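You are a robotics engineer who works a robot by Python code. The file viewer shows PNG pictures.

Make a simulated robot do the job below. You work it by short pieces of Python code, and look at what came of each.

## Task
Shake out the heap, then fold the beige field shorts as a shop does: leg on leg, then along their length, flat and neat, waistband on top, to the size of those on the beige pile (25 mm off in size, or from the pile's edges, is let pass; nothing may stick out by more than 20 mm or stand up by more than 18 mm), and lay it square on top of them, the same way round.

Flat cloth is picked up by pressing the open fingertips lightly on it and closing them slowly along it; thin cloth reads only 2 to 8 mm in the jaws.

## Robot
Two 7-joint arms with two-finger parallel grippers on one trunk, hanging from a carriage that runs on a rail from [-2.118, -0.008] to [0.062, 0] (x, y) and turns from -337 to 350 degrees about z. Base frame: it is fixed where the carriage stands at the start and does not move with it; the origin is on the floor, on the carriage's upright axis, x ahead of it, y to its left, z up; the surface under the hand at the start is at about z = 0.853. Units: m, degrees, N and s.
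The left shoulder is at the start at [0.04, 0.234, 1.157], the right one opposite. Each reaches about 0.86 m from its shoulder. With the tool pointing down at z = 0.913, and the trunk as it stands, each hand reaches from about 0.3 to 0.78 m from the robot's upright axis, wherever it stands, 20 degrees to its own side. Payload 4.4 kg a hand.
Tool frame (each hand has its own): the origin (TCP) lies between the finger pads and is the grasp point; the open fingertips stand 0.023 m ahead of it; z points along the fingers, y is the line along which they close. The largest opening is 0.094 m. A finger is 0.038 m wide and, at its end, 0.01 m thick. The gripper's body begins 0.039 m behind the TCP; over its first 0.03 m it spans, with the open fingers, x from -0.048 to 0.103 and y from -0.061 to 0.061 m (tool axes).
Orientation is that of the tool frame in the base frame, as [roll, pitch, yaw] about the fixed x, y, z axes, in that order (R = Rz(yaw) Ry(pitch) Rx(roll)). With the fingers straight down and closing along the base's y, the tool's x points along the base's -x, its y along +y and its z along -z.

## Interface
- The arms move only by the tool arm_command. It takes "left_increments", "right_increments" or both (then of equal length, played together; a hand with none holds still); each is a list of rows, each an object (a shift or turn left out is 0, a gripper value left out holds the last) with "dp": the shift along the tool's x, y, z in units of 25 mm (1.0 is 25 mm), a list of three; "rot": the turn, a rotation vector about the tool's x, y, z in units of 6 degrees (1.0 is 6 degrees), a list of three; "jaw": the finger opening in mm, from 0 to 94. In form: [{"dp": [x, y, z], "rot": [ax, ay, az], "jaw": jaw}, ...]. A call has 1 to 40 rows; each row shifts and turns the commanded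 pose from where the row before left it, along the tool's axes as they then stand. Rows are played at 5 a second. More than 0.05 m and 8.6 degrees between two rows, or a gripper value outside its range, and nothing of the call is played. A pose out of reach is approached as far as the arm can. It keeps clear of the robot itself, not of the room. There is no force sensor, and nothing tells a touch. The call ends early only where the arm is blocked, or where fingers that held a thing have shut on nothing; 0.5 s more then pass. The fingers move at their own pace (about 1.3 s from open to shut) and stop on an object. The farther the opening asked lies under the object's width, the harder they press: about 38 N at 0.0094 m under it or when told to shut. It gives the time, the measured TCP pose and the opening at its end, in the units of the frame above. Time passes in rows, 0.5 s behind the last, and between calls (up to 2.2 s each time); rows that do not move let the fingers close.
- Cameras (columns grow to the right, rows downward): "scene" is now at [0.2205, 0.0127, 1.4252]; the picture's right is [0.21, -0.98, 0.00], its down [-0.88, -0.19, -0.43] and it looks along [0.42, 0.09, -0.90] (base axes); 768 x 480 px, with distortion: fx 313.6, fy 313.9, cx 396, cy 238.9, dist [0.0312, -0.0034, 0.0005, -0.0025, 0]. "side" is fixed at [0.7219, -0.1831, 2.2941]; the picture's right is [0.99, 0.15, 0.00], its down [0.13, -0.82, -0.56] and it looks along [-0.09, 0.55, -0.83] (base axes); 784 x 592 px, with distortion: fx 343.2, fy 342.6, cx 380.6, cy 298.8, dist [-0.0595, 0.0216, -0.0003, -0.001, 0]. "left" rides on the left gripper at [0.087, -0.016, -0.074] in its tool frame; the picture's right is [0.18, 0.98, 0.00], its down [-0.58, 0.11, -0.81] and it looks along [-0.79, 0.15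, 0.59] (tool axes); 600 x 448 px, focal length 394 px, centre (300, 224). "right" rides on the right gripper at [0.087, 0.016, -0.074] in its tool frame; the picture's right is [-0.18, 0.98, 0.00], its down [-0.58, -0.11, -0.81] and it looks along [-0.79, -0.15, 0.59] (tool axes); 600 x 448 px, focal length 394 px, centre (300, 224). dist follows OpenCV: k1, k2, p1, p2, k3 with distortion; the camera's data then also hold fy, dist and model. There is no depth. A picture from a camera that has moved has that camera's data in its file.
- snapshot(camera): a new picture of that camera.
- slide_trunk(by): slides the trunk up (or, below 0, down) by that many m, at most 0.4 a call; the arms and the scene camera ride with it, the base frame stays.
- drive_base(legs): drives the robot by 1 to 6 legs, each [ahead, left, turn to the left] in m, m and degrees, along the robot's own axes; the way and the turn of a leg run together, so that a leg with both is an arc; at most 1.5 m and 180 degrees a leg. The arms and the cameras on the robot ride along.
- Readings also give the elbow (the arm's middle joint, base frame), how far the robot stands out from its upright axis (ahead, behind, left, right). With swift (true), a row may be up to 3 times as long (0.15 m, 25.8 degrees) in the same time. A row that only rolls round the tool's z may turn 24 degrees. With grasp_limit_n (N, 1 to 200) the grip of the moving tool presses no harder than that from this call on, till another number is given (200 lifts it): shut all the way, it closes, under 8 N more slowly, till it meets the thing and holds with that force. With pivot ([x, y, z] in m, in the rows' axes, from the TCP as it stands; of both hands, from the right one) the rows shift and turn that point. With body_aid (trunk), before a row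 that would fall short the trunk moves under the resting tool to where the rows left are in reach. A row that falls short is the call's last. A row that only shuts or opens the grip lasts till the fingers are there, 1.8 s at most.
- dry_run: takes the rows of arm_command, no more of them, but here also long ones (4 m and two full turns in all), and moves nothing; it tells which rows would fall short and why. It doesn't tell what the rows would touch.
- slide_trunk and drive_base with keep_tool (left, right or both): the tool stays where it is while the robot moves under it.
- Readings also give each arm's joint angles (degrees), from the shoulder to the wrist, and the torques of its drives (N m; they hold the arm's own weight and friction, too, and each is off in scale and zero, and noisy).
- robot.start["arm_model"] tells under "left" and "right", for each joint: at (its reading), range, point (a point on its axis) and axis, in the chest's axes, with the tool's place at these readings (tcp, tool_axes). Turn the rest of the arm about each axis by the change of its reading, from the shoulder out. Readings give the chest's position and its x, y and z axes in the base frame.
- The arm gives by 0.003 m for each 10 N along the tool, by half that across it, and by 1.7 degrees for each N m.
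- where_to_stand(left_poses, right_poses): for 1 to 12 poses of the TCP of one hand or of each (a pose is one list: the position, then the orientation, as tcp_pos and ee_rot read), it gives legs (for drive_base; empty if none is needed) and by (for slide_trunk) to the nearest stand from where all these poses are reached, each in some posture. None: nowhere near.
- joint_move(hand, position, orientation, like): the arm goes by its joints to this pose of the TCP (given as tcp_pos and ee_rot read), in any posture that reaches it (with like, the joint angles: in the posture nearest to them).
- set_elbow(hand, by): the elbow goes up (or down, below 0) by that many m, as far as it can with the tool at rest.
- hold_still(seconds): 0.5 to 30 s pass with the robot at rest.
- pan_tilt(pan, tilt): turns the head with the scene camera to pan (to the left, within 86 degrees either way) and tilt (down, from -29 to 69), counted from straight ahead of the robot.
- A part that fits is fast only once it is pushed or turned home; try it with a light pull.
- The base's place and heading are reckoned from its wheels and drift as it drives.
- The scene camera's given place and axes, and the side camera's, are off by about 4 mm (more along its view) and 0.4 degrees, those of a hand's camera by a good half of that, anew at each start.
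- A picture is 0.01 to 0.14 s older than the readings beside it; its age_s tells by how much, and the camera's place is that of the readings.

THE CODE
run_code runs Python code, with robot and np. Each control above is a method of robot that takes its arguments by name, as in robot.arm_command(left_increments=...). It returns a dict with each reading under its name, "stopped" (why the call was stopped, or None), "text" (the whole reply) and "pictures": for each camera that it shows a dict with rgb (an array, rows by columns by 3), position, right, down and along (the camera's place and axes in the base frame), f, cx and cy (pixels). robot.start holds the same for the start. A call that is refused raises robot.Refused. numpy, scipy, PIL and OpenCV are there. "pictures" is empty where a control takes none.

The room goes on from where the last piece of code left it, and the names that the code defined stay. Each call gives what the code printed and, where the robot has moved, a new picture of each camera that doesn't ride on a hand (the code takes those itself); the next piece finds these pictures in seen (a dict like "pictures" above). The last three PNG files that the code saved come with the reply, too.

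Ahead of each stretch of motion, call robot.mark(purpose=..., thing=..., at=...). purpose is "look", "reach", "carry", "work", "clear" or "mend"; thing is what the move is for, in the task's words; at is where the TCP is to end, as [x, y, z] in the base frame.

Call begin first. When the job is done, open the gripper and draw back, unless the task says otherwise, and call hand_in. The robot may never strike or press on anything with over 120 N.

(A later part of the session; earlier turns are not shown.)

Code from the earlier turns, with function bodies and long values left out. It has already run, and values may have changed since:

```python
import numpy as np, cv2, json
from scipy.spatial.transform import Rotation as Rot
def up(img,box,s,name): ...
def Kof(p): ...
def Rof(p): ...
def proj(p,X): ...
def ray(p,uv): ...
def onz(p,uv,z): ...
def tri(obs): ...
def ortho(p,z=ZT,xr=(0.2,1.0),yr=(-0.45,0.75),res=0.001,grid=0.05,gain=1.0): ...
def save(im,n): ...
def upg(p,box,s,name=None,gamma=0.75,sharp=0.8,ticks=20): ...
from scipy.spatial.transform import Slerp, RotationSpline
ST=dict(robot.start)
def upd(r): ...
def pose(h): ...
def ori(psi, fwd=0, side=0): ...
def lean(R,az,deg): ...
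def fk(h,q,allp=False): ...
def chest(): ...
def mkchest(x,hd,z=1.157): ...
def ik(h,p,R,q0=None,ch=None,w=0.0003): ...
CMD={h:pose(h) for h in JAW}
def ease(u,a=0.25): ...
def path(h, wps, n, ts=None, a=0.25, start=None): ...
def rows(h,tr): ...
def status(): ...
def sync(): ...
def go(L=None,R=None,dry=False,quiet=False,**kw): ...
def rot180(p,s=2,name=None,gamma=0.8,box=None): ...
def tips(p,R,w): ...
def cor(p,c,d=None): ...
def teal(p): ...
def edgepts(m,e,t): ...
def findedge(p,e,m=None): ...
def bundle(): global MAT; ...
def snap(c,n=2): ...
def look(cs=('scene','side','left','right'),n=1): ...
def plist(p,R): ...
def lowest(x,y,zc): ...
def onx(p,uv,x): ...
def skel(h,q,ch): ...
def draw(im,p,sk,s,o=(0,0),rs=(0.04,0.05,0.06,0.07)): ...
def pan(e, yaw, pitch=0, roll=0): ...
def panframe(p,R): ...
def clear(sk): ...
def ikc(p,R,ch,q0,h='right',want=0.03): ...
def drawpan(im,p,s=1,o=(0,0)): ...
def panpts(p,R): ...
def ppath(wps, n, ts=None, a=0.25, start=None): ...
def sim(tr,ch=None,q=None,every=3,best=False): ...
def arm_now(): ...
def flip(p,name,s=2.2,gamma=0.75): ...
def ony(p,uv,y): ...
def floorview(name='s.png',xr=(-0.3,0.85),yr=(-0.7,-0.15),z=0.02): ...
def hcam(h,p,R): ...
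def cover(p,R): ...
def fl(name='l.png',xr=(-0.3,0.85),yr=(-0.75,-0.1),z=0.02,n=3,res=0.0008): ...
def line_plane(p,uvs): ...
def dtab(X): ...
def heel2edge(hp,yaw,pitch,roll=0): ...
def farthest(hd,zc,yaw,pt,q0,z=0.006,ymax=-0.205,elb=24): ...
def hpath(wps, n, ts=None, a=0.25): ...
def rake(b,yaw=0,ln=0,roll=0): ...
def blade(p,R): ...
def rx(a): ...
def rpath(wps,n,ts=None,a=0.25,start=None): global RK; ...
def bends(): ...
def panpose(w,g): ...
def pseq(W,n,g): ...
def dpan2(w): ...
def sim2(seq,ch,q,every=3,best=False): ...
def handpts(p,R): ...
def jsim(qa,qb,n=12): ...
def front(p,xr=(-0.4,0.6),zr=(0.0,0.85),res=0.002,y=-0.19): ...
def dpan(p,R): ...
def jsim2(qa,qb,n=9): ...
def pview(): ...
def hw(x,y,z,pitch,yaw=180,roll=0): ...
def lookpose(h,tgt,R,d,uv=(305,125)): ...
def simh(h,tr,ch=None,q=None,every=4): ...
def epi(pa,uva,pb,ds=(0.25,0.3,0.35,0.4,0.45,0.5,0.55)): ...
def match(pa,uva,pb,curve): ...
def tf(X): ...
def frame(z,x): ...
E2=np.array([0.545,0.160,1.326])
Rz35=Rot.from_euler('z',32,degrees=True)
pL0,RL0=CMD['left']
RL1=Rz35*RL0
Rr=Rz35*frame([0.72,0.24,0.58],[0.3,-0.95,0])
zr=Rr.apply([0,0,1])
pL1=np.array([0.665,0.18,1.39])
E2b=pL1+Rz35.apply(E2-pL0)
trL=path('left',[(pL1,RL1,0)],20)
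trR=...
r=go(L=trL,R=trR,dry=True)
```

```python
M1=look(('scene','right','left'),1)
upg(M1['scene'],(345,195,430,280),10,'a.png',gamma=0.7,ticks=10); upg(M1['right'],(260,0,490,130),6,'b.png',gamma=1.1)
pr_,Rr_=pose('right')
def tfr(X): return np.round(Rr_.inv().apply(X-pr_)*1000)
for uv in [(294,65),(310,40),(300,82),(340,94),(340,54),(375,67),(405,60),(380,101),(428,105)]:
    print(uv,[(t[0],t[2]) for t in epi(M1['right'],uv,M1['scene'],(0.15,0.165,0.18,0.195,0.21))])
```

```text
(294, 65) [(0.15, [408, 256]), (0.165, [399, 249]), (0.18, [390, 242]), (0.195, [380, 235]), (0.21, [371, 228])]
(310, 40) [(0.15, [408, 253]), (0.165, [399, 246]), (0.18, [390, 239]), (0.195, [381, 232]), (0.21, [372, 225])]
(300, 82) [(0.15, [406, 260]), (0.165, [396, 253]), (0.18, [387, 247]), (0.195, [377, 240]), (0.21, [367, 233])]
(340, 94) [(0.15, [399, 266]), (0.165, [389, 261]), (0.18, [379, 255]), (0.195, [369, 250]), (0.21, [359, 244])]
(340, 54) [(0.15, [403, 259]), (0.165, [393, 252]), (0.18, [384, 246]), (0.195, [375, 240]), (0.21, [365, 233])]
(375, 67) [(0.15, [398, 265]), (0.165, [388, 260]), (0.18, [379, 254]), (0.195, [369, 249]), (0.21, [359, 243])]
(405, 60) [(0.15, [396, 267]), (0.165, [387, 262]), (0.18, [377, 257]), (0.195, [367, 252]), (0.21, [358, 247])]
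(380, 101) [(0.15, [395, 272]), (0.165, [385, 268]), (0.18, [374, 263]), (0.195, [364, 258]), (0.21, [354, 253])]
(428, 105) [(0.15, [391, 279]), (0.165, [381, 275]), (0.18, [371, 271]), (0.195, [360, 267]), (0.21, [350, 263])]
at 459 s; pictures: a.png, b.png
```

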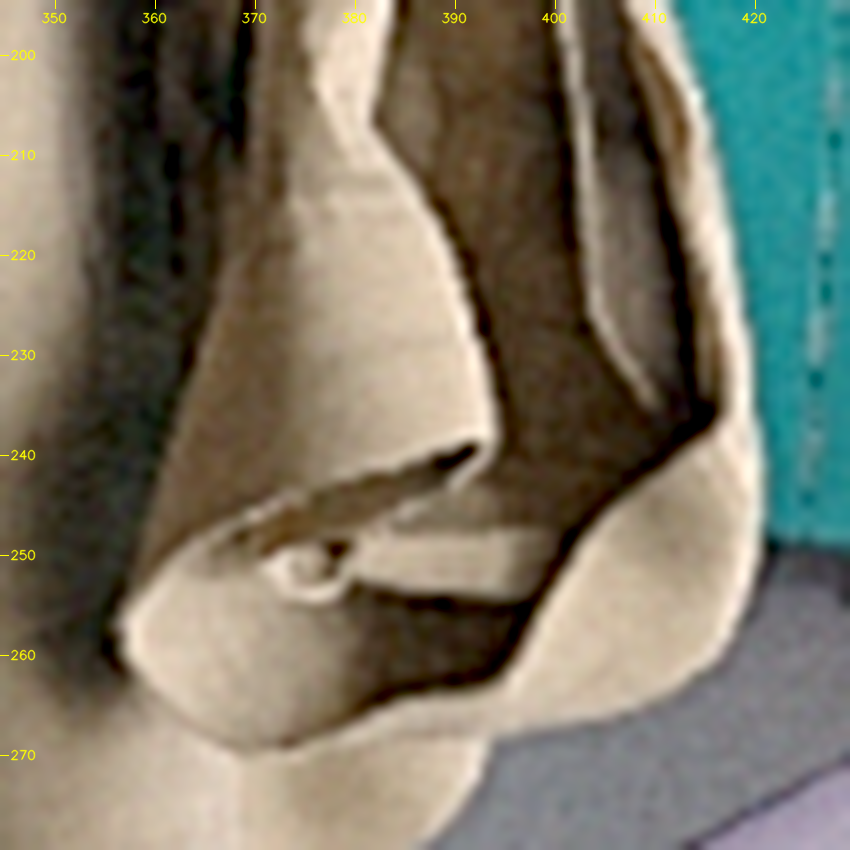

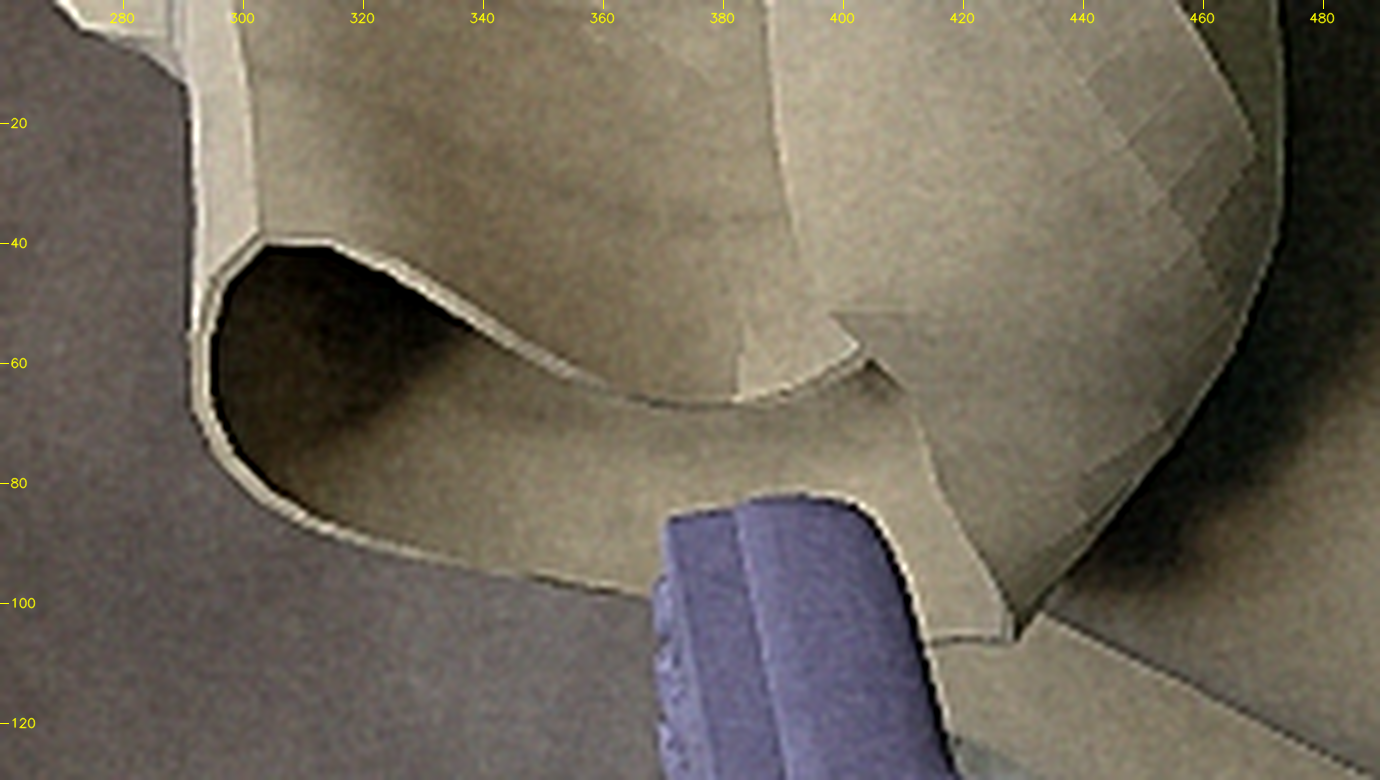

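```python
def atd(p,uv,d):
    v=ray(p,[uv])[0]; return p['position']+d*v/np.linalg.norm(v)
pts={'loop':((294,65),0.178),'B0':((310,40),0.178),'A0':((300,82),0.187),'A1':((340,94),0.200),'A2':((380,101),0.205),'A3':((428,105),0.185),'B1':((340,54),0.180),'B2':((375,67),0.192),'B3':((405,60),0.184)}
P3={k:atd(M1['right'],*v) for k,v in pts.items()}
for k,X in P3.items(): print(k,np.round(X,3),tfr(X))
X,e=tri([(M1['right'],np.array([290.,12])),(M1['scene'],np.array([383.,209]))]); print('band line',np.round(X,3),tfr(X),e)
for uv in [(416,237),(400,249),(395,263),(385,265),(403,225),(390,249)]:
    print(uv,[(t[0],tfr(np.array(t[1])).tolist(),t[2]) for t in epi(M1['scene'],uv,M1['right'],(0.39,0.41,0.43))])
```

```text
loop [0.614 0.127 1.278] [-5. -4. 77.]
B0 [0.625 0.129 1.274] [ 2.  4. 82.]
A0 [0.608 0.137 1.28 ] [-16.  -3.  81.]
A1 [0.607 0.158 1.27 ] [-30.  13.  88.]
A2 [0.609 0.172 1.255] [-38.  32.  88.]
A3 [0.613 0.161 1.228] [-28.  50.  67.]
B1 [0.623 0.138 1.264] [-6. 16. 80.]
B2 [0.622 0.157 1.256] [-18.  30.  86.]
B3 [0.628 0.154 1.242] [-12.  42.  79.]
band line [0.639 0.146 1.307] [  2.  -8. 119.] [array([-7.1, -8.5]), array([-2.5,  2.8])]
(416, 237) [(0.39, [19.0, -25.0, 67.0], [225, 30]), (0.41, [30.0, -8.0, 70.0], [263, -14]), (0.43, [41.0, 9.0, 73.0], [305, -64])]
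(400, 249) [(0.39, [-2.0, -11.0, 64.0], [274, 80]), (0.41, [8.0, 6.0, 67.0], [313, 45]), (0.43, [18.0, 23.0, 69.0], [357, 7])]
(395, 263) [(0.39, [-13.0, -4.0, 52.0], [298, 120]), (0.41, [-5.0, 14.0, 54.0], [340, 90]), (0.43, [5.0, 32.0, 55.0], [387, 57])]
(385, 265) [(0.39, [-24.0, 2.0, 56.0], [315, 133]), (0.41, [-15.0, 20.0, 58.0], [356, 106]), (0.43, [-7.0, 37.0, 60.0], [401, 77])]
(403, 225) [(0.39, [12.0, -23.0, 88.0], [239, 22]), (0.41, [22.0, -7.0, 91.0], [273, -18]), (0.43, [33.0, 10.0, 95.0], [311, -62])]
(390, 249) [(0.39, [-12.0, -7.0, 70.0], [290, 90]), (0.41, [-3.0, 11.0, 73.0], [328, 59]), (0.43, [6.0, 29.0, 76.0], [371, 25])]
at 459 s; pictures: none, as the robot has not moved
```

```python
R1=Rr_*Rot.from_euler('z',-56,degrees=True); R2=R1*Rot.from_euler('y',-22,degrees=True); z2=R2.apply([0,0,1])
G2=pr_+R1.apply([-0.023,-0.007,0.091]); print(np.round(G2,3),np.round(z2,2),np.round(R2.apply([1,0,0]),2))
trR=path('right',[(G2-0.062*z2,R2,40)],11); simh('right',trR,every=5); r=go(R=trR,dry=True)
if 'every row' in r['text']:
    go(R=trR); M2=look(('scene','right'),1)
    upg(M2['scene'],(330,190,460,320),7,'a.png',gamma=0.7,ticks=10); im=upg(M2['right'],(0,0,600,300),2.4,gamma=1.0)
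    for k,X in P3.items():
        u=(proj(M2['right'],X)[0]+0.5)*2.4; cv2.drawMarker(im,(int(u[0]),int(u[1])),(255,0,0),0,10); cv2.putText(im,k,(int(u[0])+5,int(u[1])-5),0,0.5,(255,0,0),1)
    save(im,'b.png')
```

```text
[0.618 0.153 1.271] [0.43 0.84 0.31] [ 0.28 -0.46  0.84]
r 0 [0.58 0.08 1.23] [ 85  34 -97 118 -59 -60  35] err 0 0.0 elb [ 0.5  -0.34  1.17]
r 5 [0.59 0.09 1.24] [  94   36 -101  117  -54  -48   10] err 0 0.0 elb [ 0.49 -0.35  1.22]
r 10 [0.59 0.1  1.25] [ 104   35 -107  116  -44  -41  -14] err 0 0.0 elb [ 0.49 -0.35  1.27]
right 11 rows; max step mm 4.1 deg 7.3
every row is in reach
left [0.6647 0.1801 1.3889] err [-0.3  0.1 -1.1] mm 0.3 deg; grip 0.0048 q [137.0, -2.2, -126.0, 58.8, 99.5, -93.5, -17.1] tq [23.8, 7.17, 3.15, -6.24, -0.85, -0.15, 0.15] elbow [0.326, 0.248, 1.465]
right [0.5915 0.0992 1.2511] err [ 0.  -1.6 -0.3] mm 0.1 deg; grip 0.0395 q [109.1, 33.7, -114.3, 116.7, -45.3, -45.0, -8.4] tq [17.54, -2.06, 8.44, -0.74, -0.45, -0.27, -0.21] elbow [0.483, -0.346, 1.3]
t 461.8 chest [0.0588, 0.0002, 1.2053] [0.0574, 0.0017, 10.6] stopped None
at 462 s; pictures: scene, side, a.png, b.png
```

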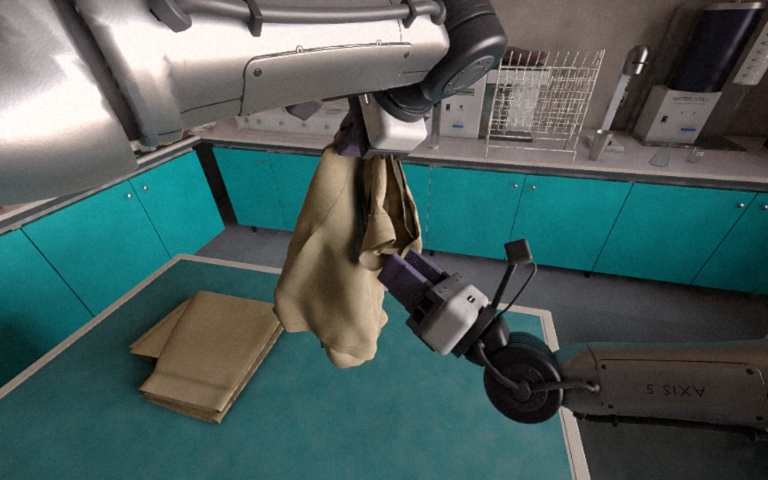

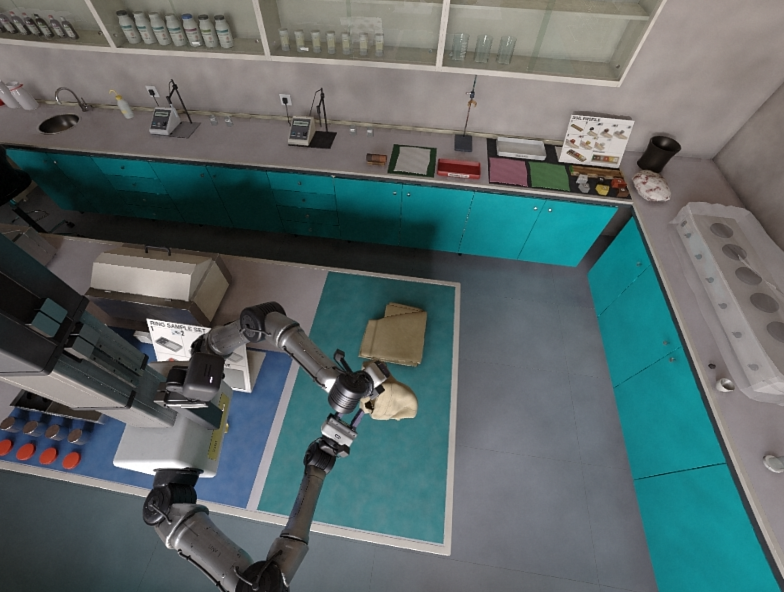

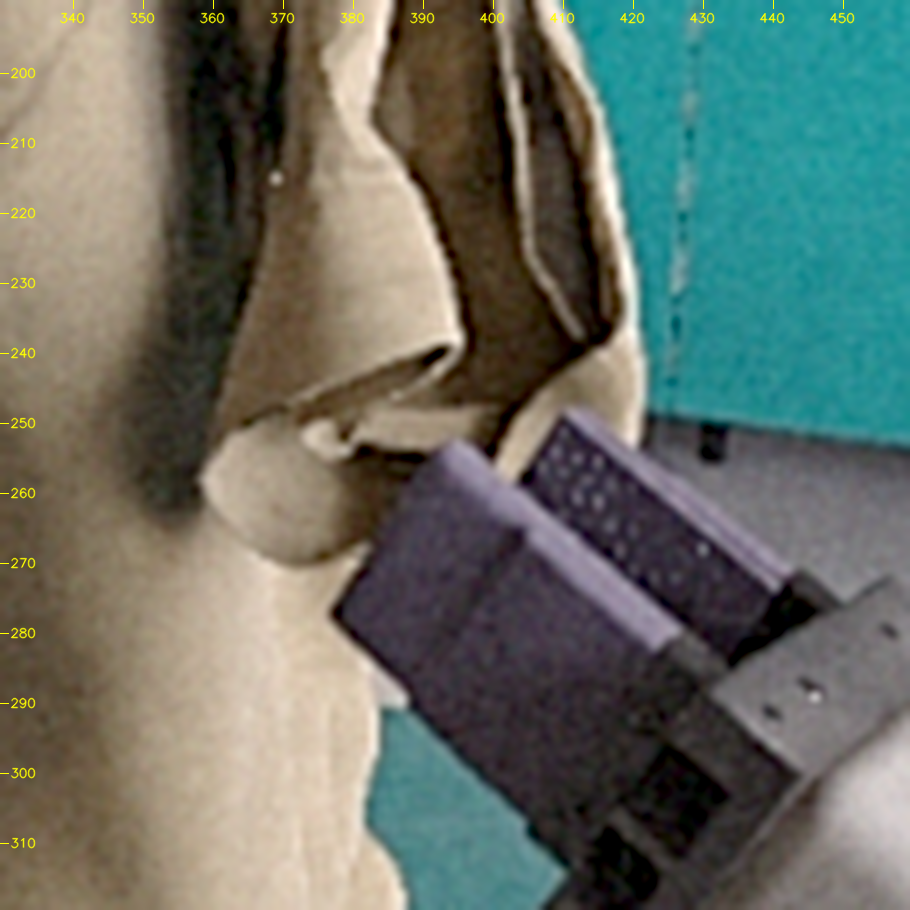

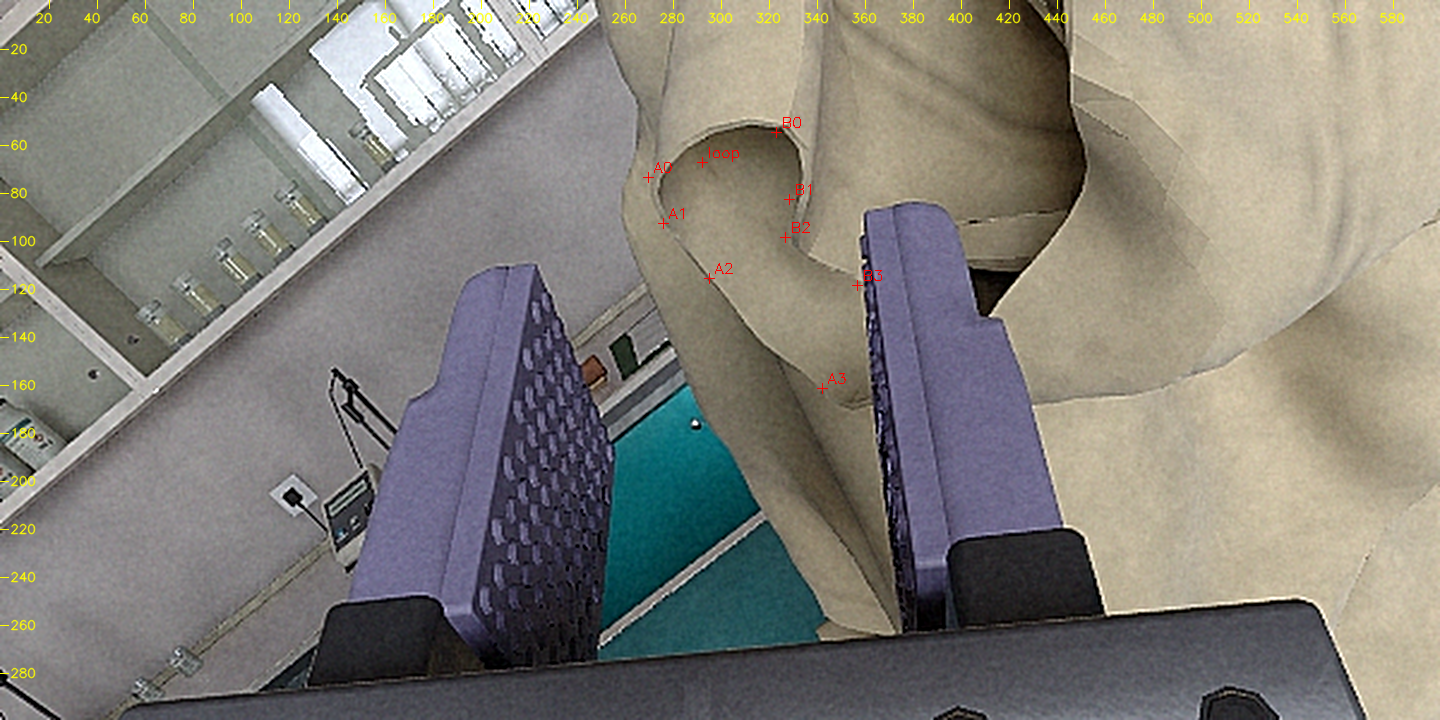

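```python
G2b=G2+R2.apply([0.001,0.001,0.001])
trR=path('right',[(G2b,R2,40)],7); go(R=trR); M3=look(('scene','right'),1)
upg(M3['scene'],(330,190,460,320),7,'a.png',gamma=0.7,ticks=10); upg(M3['right'],(0,0,600,300),2.4,'b.png',gamma=1.0)
```

```text
left [0.6648 0.1803 1.3887] err [-0.2  0.3 -1.3] mm 0.3 deg; grip 0.0048 q [137.0, -2.2, -126.0, 58.6, 99.5, -93.5, -17.2] tq [24.2, 5.91, 2.91, -7.09, -0.73, -0.32, 0.19] elbow [0.326, 0.248, 1.465]
right [0.6203 0.1518 1.2722] err [ 0.3 -1.5  0.6] mm 0.1 deg; grip 0.0395 q [109.4, 25.6, -111.9, 105.9, -42.9, -41.9, -6.0] tq [19.07, -1.4, 8.53, -1.67, -0.4, -0.41, -0.15] elbow [0.495, -0.295, 1.31]
t 463.7 chest [0.0588, 0.0002, 1.2045] [0.0574, 0.0017, 10.6] stopped None
at 464 s; pictures: scene, side, a.png, b.png
```

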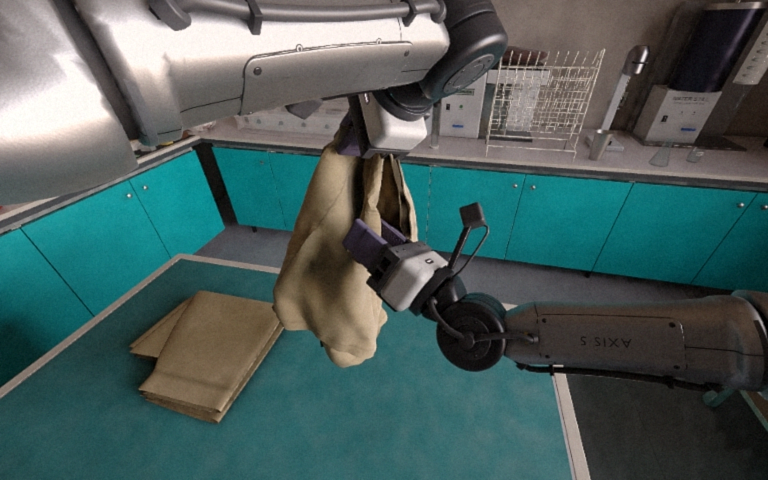

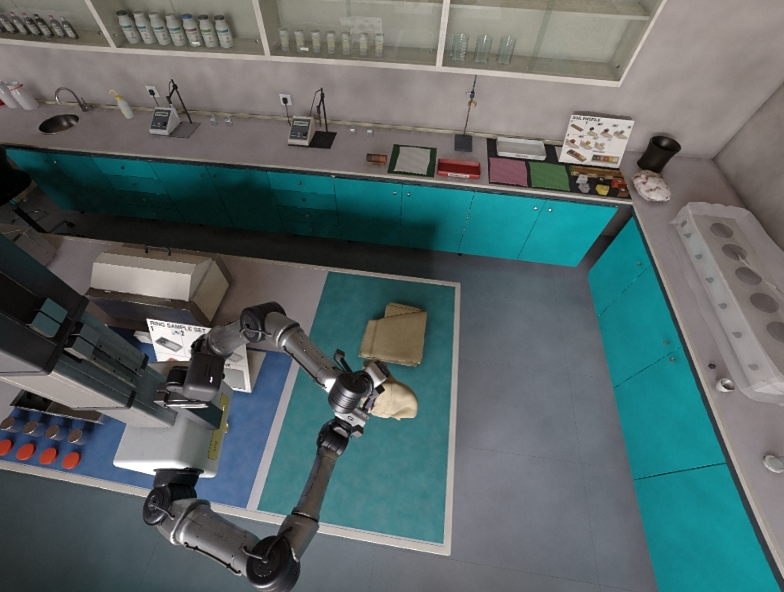

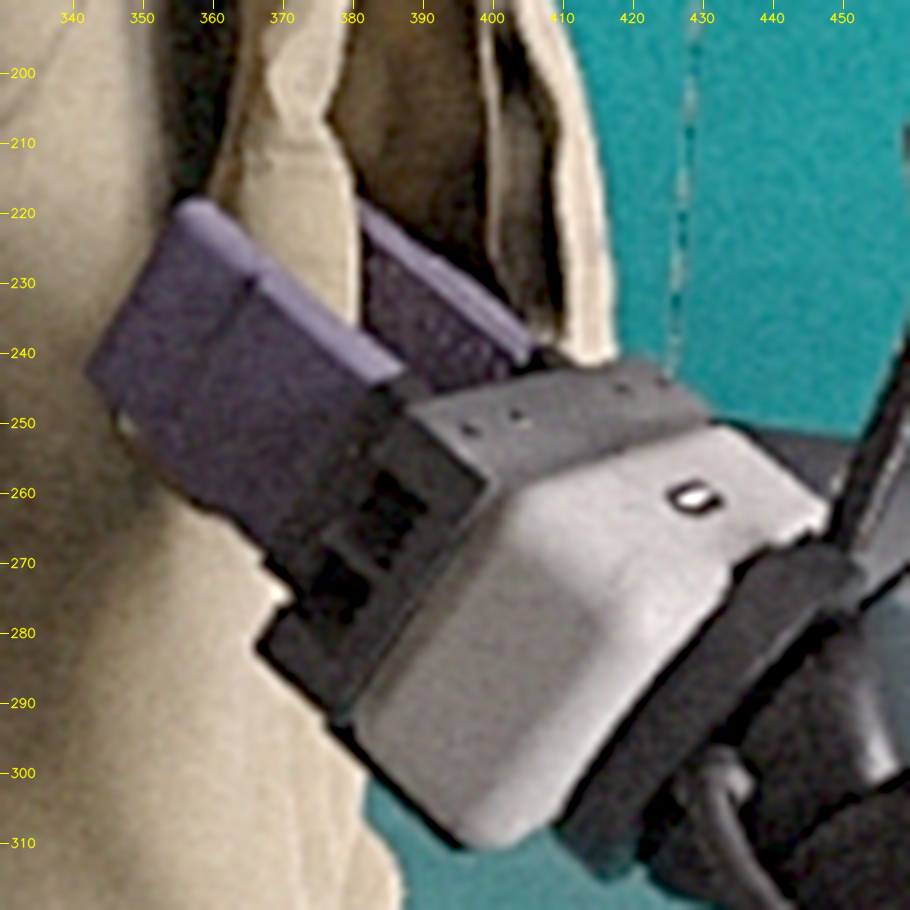

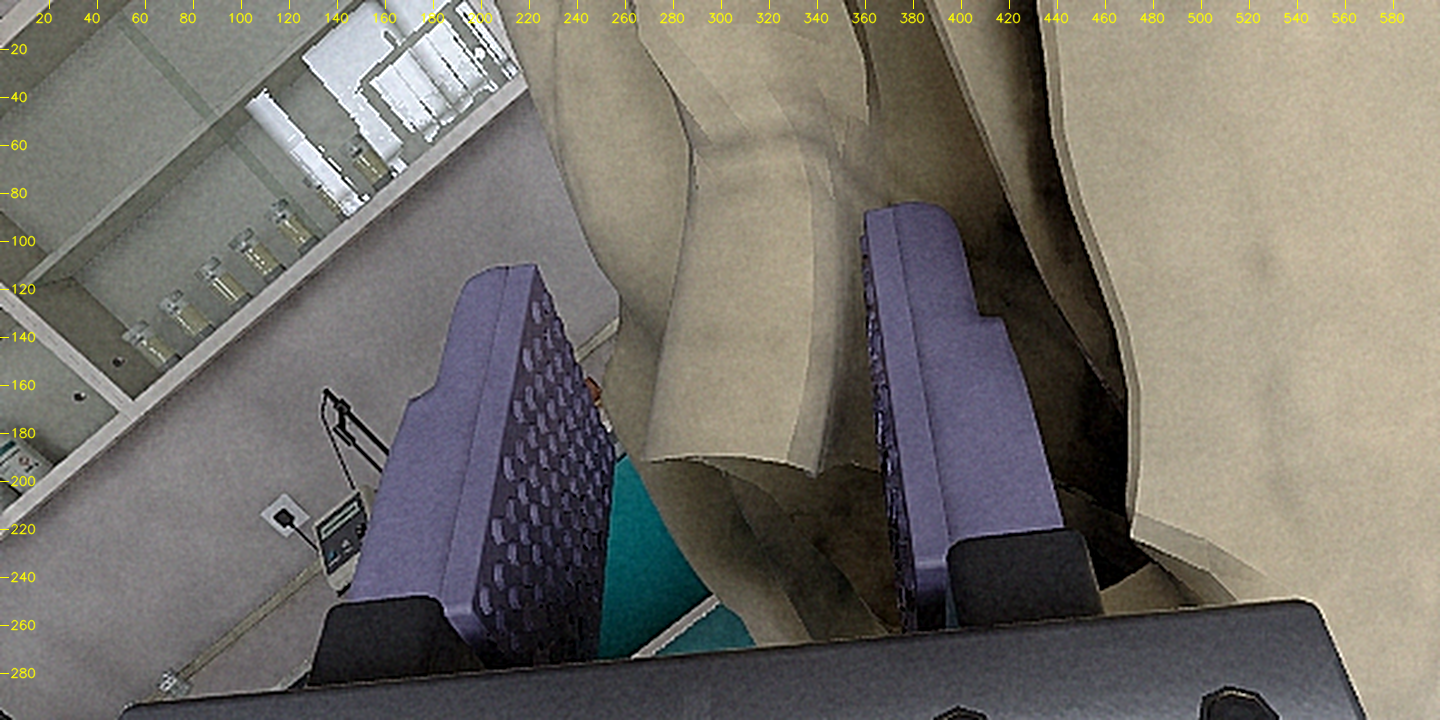

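```python
G2c=G2b+R2.apply([-0.005,0.0,0.007])
go(R=[(G2b+(G2c-G2b)*min(1,(i+1)/2),R2,j) for i,j in enumerate((36,30,22,12))]+[(G2c,R2,0.)]); M4=look(('scene','right'),1)
upg(M4['scene'],(330,150,460,300),6,'a.png',gamma=0.7,ticks=10); upg(M4['right'],(0,0,600,300),2.4,'b.png',gamma=1.0)
```

```text
left [0.6647 0.1802 1.3889] err [-0.3  0.2 -1.1] mm 0.3 deg; grip 0.0048 q [137.0, -2.2, -126.0, 58.6, 99.5, -93.6, -17.3] tq [24.24, 6.46, 2.78, -6.47, -0.87, -0.23, 0.25] elbow [0.326, 0.248, 1.465]
right [0.621  0.1605 1.2704] err [-0.6 -1.   0.8] mm 0.2 deg; grip 0.0076 q [108.9, 24.3, -111.7, 104.8, -42.5, -42.0, -6.3] tq [19.03, -0.71, 8.81, -1.72, -0.49, -0.35, -0.19] elbow [0.497, -0.286, 1.308]
t 466.2 chest [0.0588, 0.0002, 1.2045] [0.0574, 0.0017, 10.6] stopped None
at 466 s; pictures: scene, side, a.png, b.png
```

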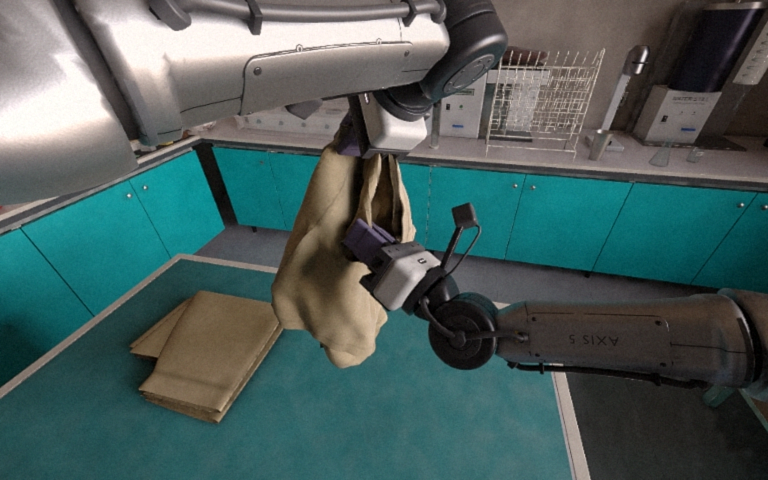

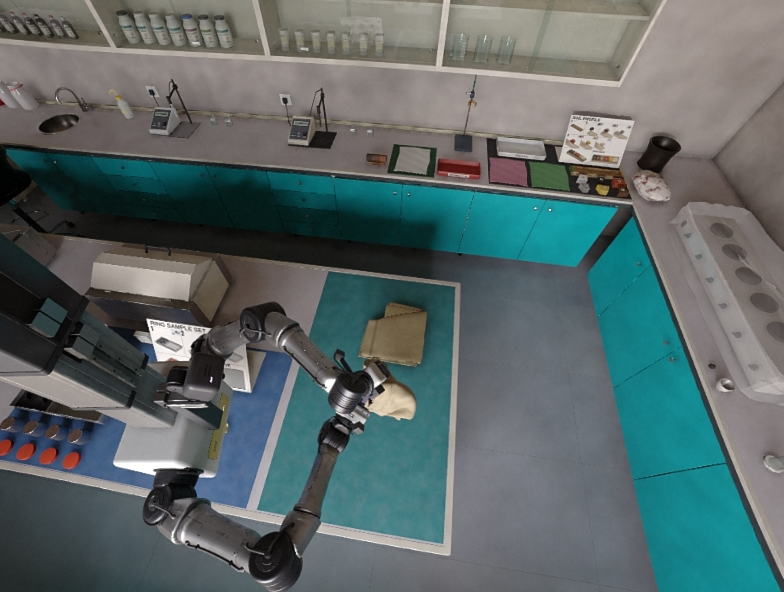

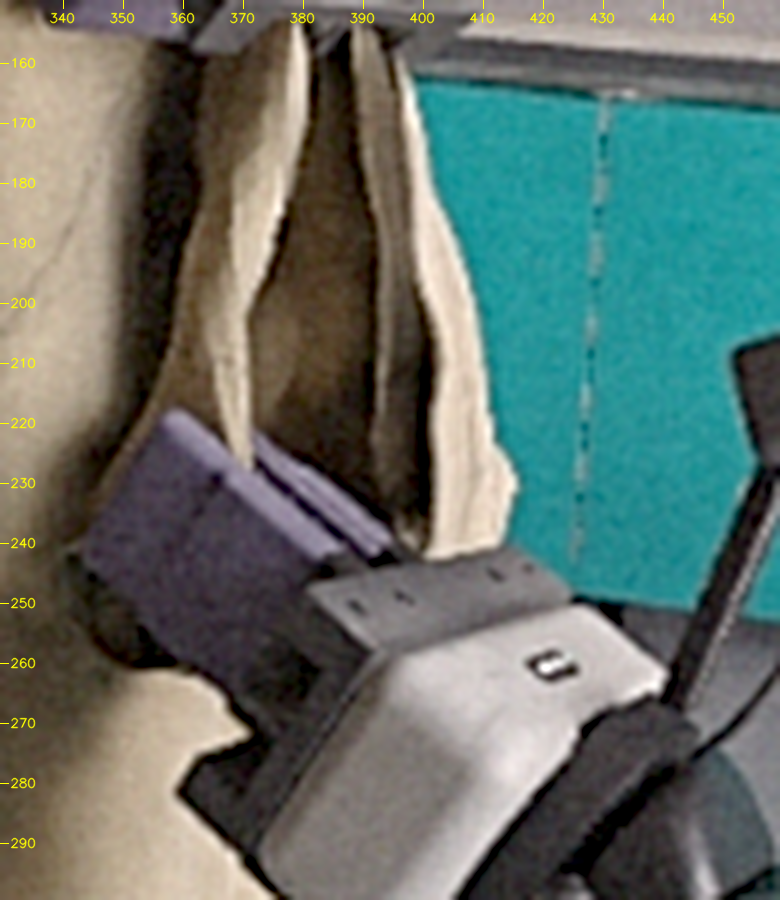

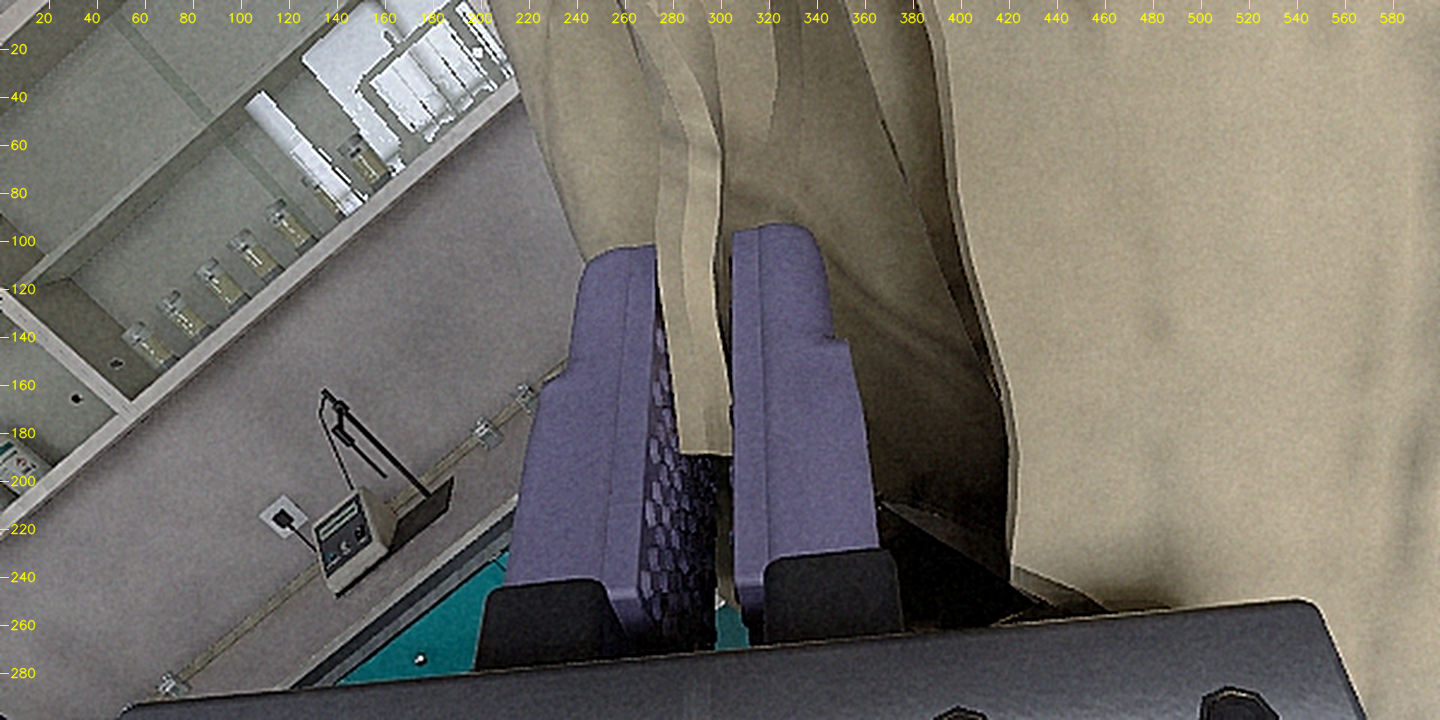

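```python
robot.mark(purpose='work',thing='beige field shorts (shake out)',at=[0.605,0.115,1.245])
go(L=[(CMD['left'][0],CMD['left'][1],0.)],grasp_limit_n=12)
trR=path('right',[((0.607,0.125,1.25),R2,0)],6); go(R=trR); M5=look(('scene','right','left'),1)
upg(M5['scene'],(290,100,490,340),4.5,'a.png',gamma=0.7); save(np.hstack([M5['left']['rgb'],M5['right']['rgb']]),'b.png')
```

```text
left [0.6646 0.1801 1.3886] err [-0.4  0.1 -1.4] mm 0.1 deg; grip 0.0055 q [137.0, -2.3, -126.0, 58.7, 99.4, -93.6, -17.0] tq [23.77, 6.25, 3.54, -6.18, -1.0, -0.13, 0.12] elbow [0.326, 0.248, 1.465]
right [0.6211 0.1605 1.2705] err [-0.5 -1.   0.9] mm 0.2 deg; grip 0.0076 q [108.9, 24.3, -111.7, 104.8, -42.5, -42.0, -6.3] tq [19.02, -1.13, 8.87, -1.87, -0.54, -0.33, -0.2] elbow [0.497, -0.286, 1.308]
t 467.2 chest [0.0588, 0.0002, 1.2045] [0.0574, 0.0017, 10.6] stopped None
left [0.6641 0.1798 1.3882] err [-0.9 -0.2 -1.8] mm 0.6 deg; grip 0.0063 q [137.0, -2.2, -126.1, 59.0, 99.3, -93.6, -17.2] tq [26.36, 7.12, 3.29, -8.74, -1.6, 0.0, 0.23] elbow [0.326, 0.248, 1.466]
right [0.6079 0.1241 1.2519] err [ 0.9 -0.9  1.9] mm 0.1 deg; grip 0.0074 q [108.1, 29.7, -113.3, 111.2, -45.4, -44.0, -6.9] tq [16.54, -1.73, 7.13, -0.06, -0.45, 0.11, -0.18] elbow [0.492, -0.321, 1.299]
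t 469.2 chest [0.0588, 0.0002, 1.2054] [0.0574, 0.0017, 10.6] stopped None
at 470 s; pictures: scene, side, a.png, b.png
```

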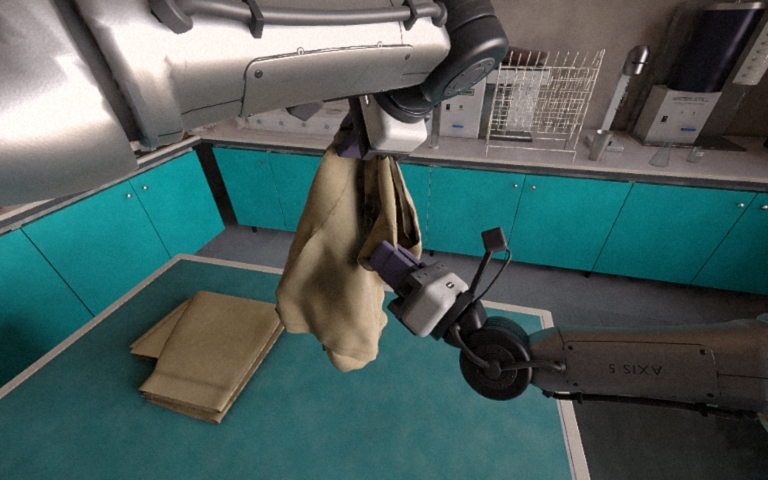

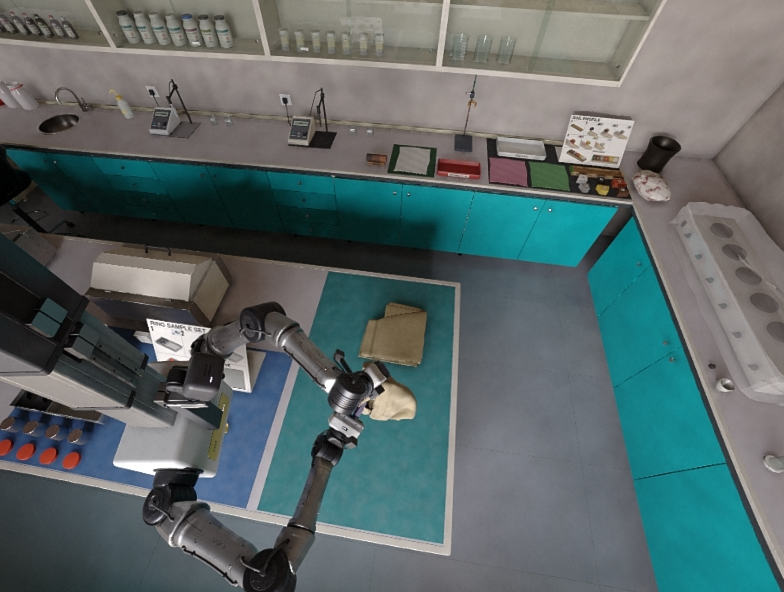

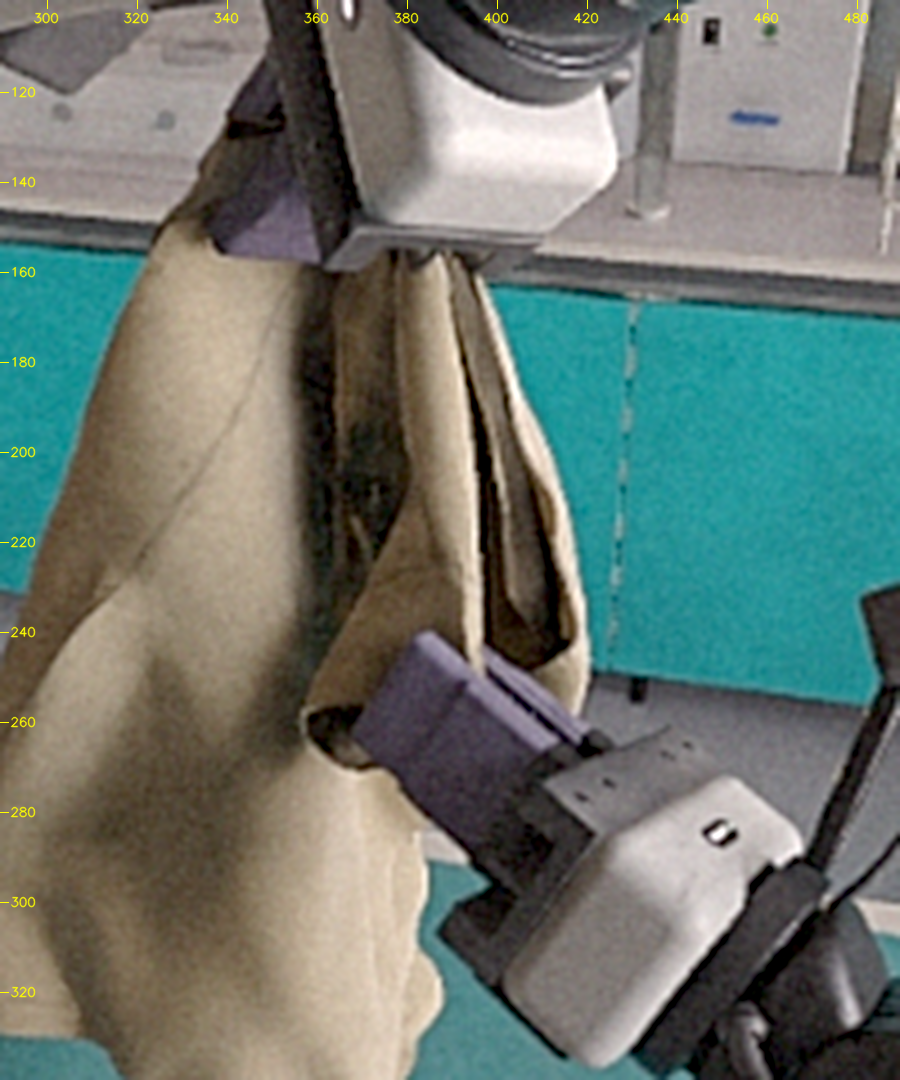

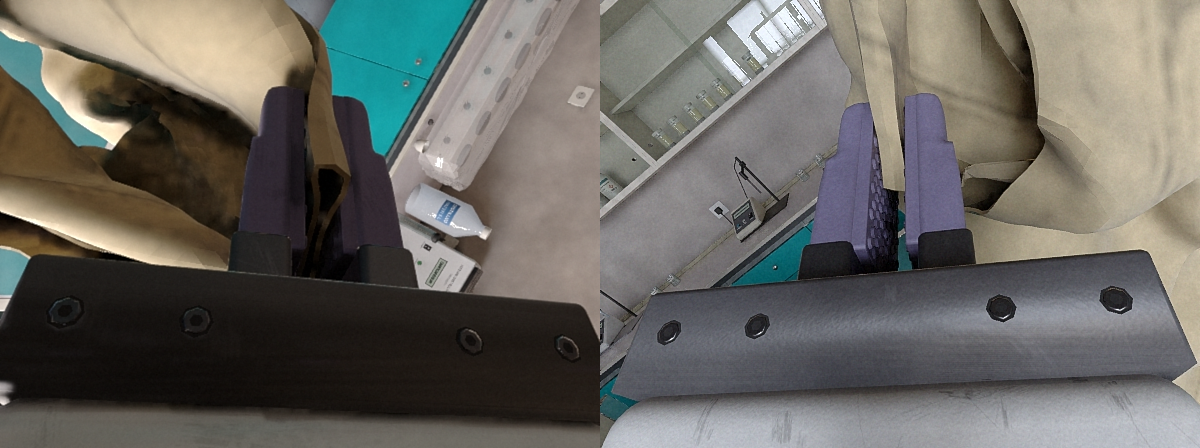

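```python
go(L=[(CMD['left'][0],CMD['left'][1],0.)],grasp_limit_n=5,quiet=True); print(ST['left_gripper'] if 'left_gripper' in ST else '')
trR=path('right',[((0.60,0.108,1.24),R2,0)],4); go(R=trR); M5=look(('scene','right','left'),1)
upg(M5['scene'],(290,100,490,340),4.5,'a.png',gamma=0.7); upg(M5['left'],(0,0,420,290),3.3,'b.png',gamma=0.55)
```

```text
left [0.664  0.179  1.3873] err [-1.  -1.  -2.7] mm 0.2 deg; grip 0.0092 q [136.9, -2.2, -126.0, 59.2, 99.2, -93.6, -16.6] tq [26.34, 8.29, 2.46, -8.3, -1.71, -0.15, 0.19] elbow [0.326, 0.248, 1.465]
right [0.6009 0.1078 1.2418] err [ 0.9 -0.2  1.8] mm 0.0 deg; grip 0.0074 q [107.2, 32.3, -113.7, 114.1, -46.9, -44.6, -7.6] tq [15.81, -1.37, 7.13, 0.79, -0.48, -0.03, -0.2] elbow [0.489, -0.337, 1.291]
t 472.9 chest [0.0588, 0.0002, 1.2054] [0.0574, 0.0017, 10.6] stopped None
at 474 s; pictures: scene, side, a.png, b.png
```

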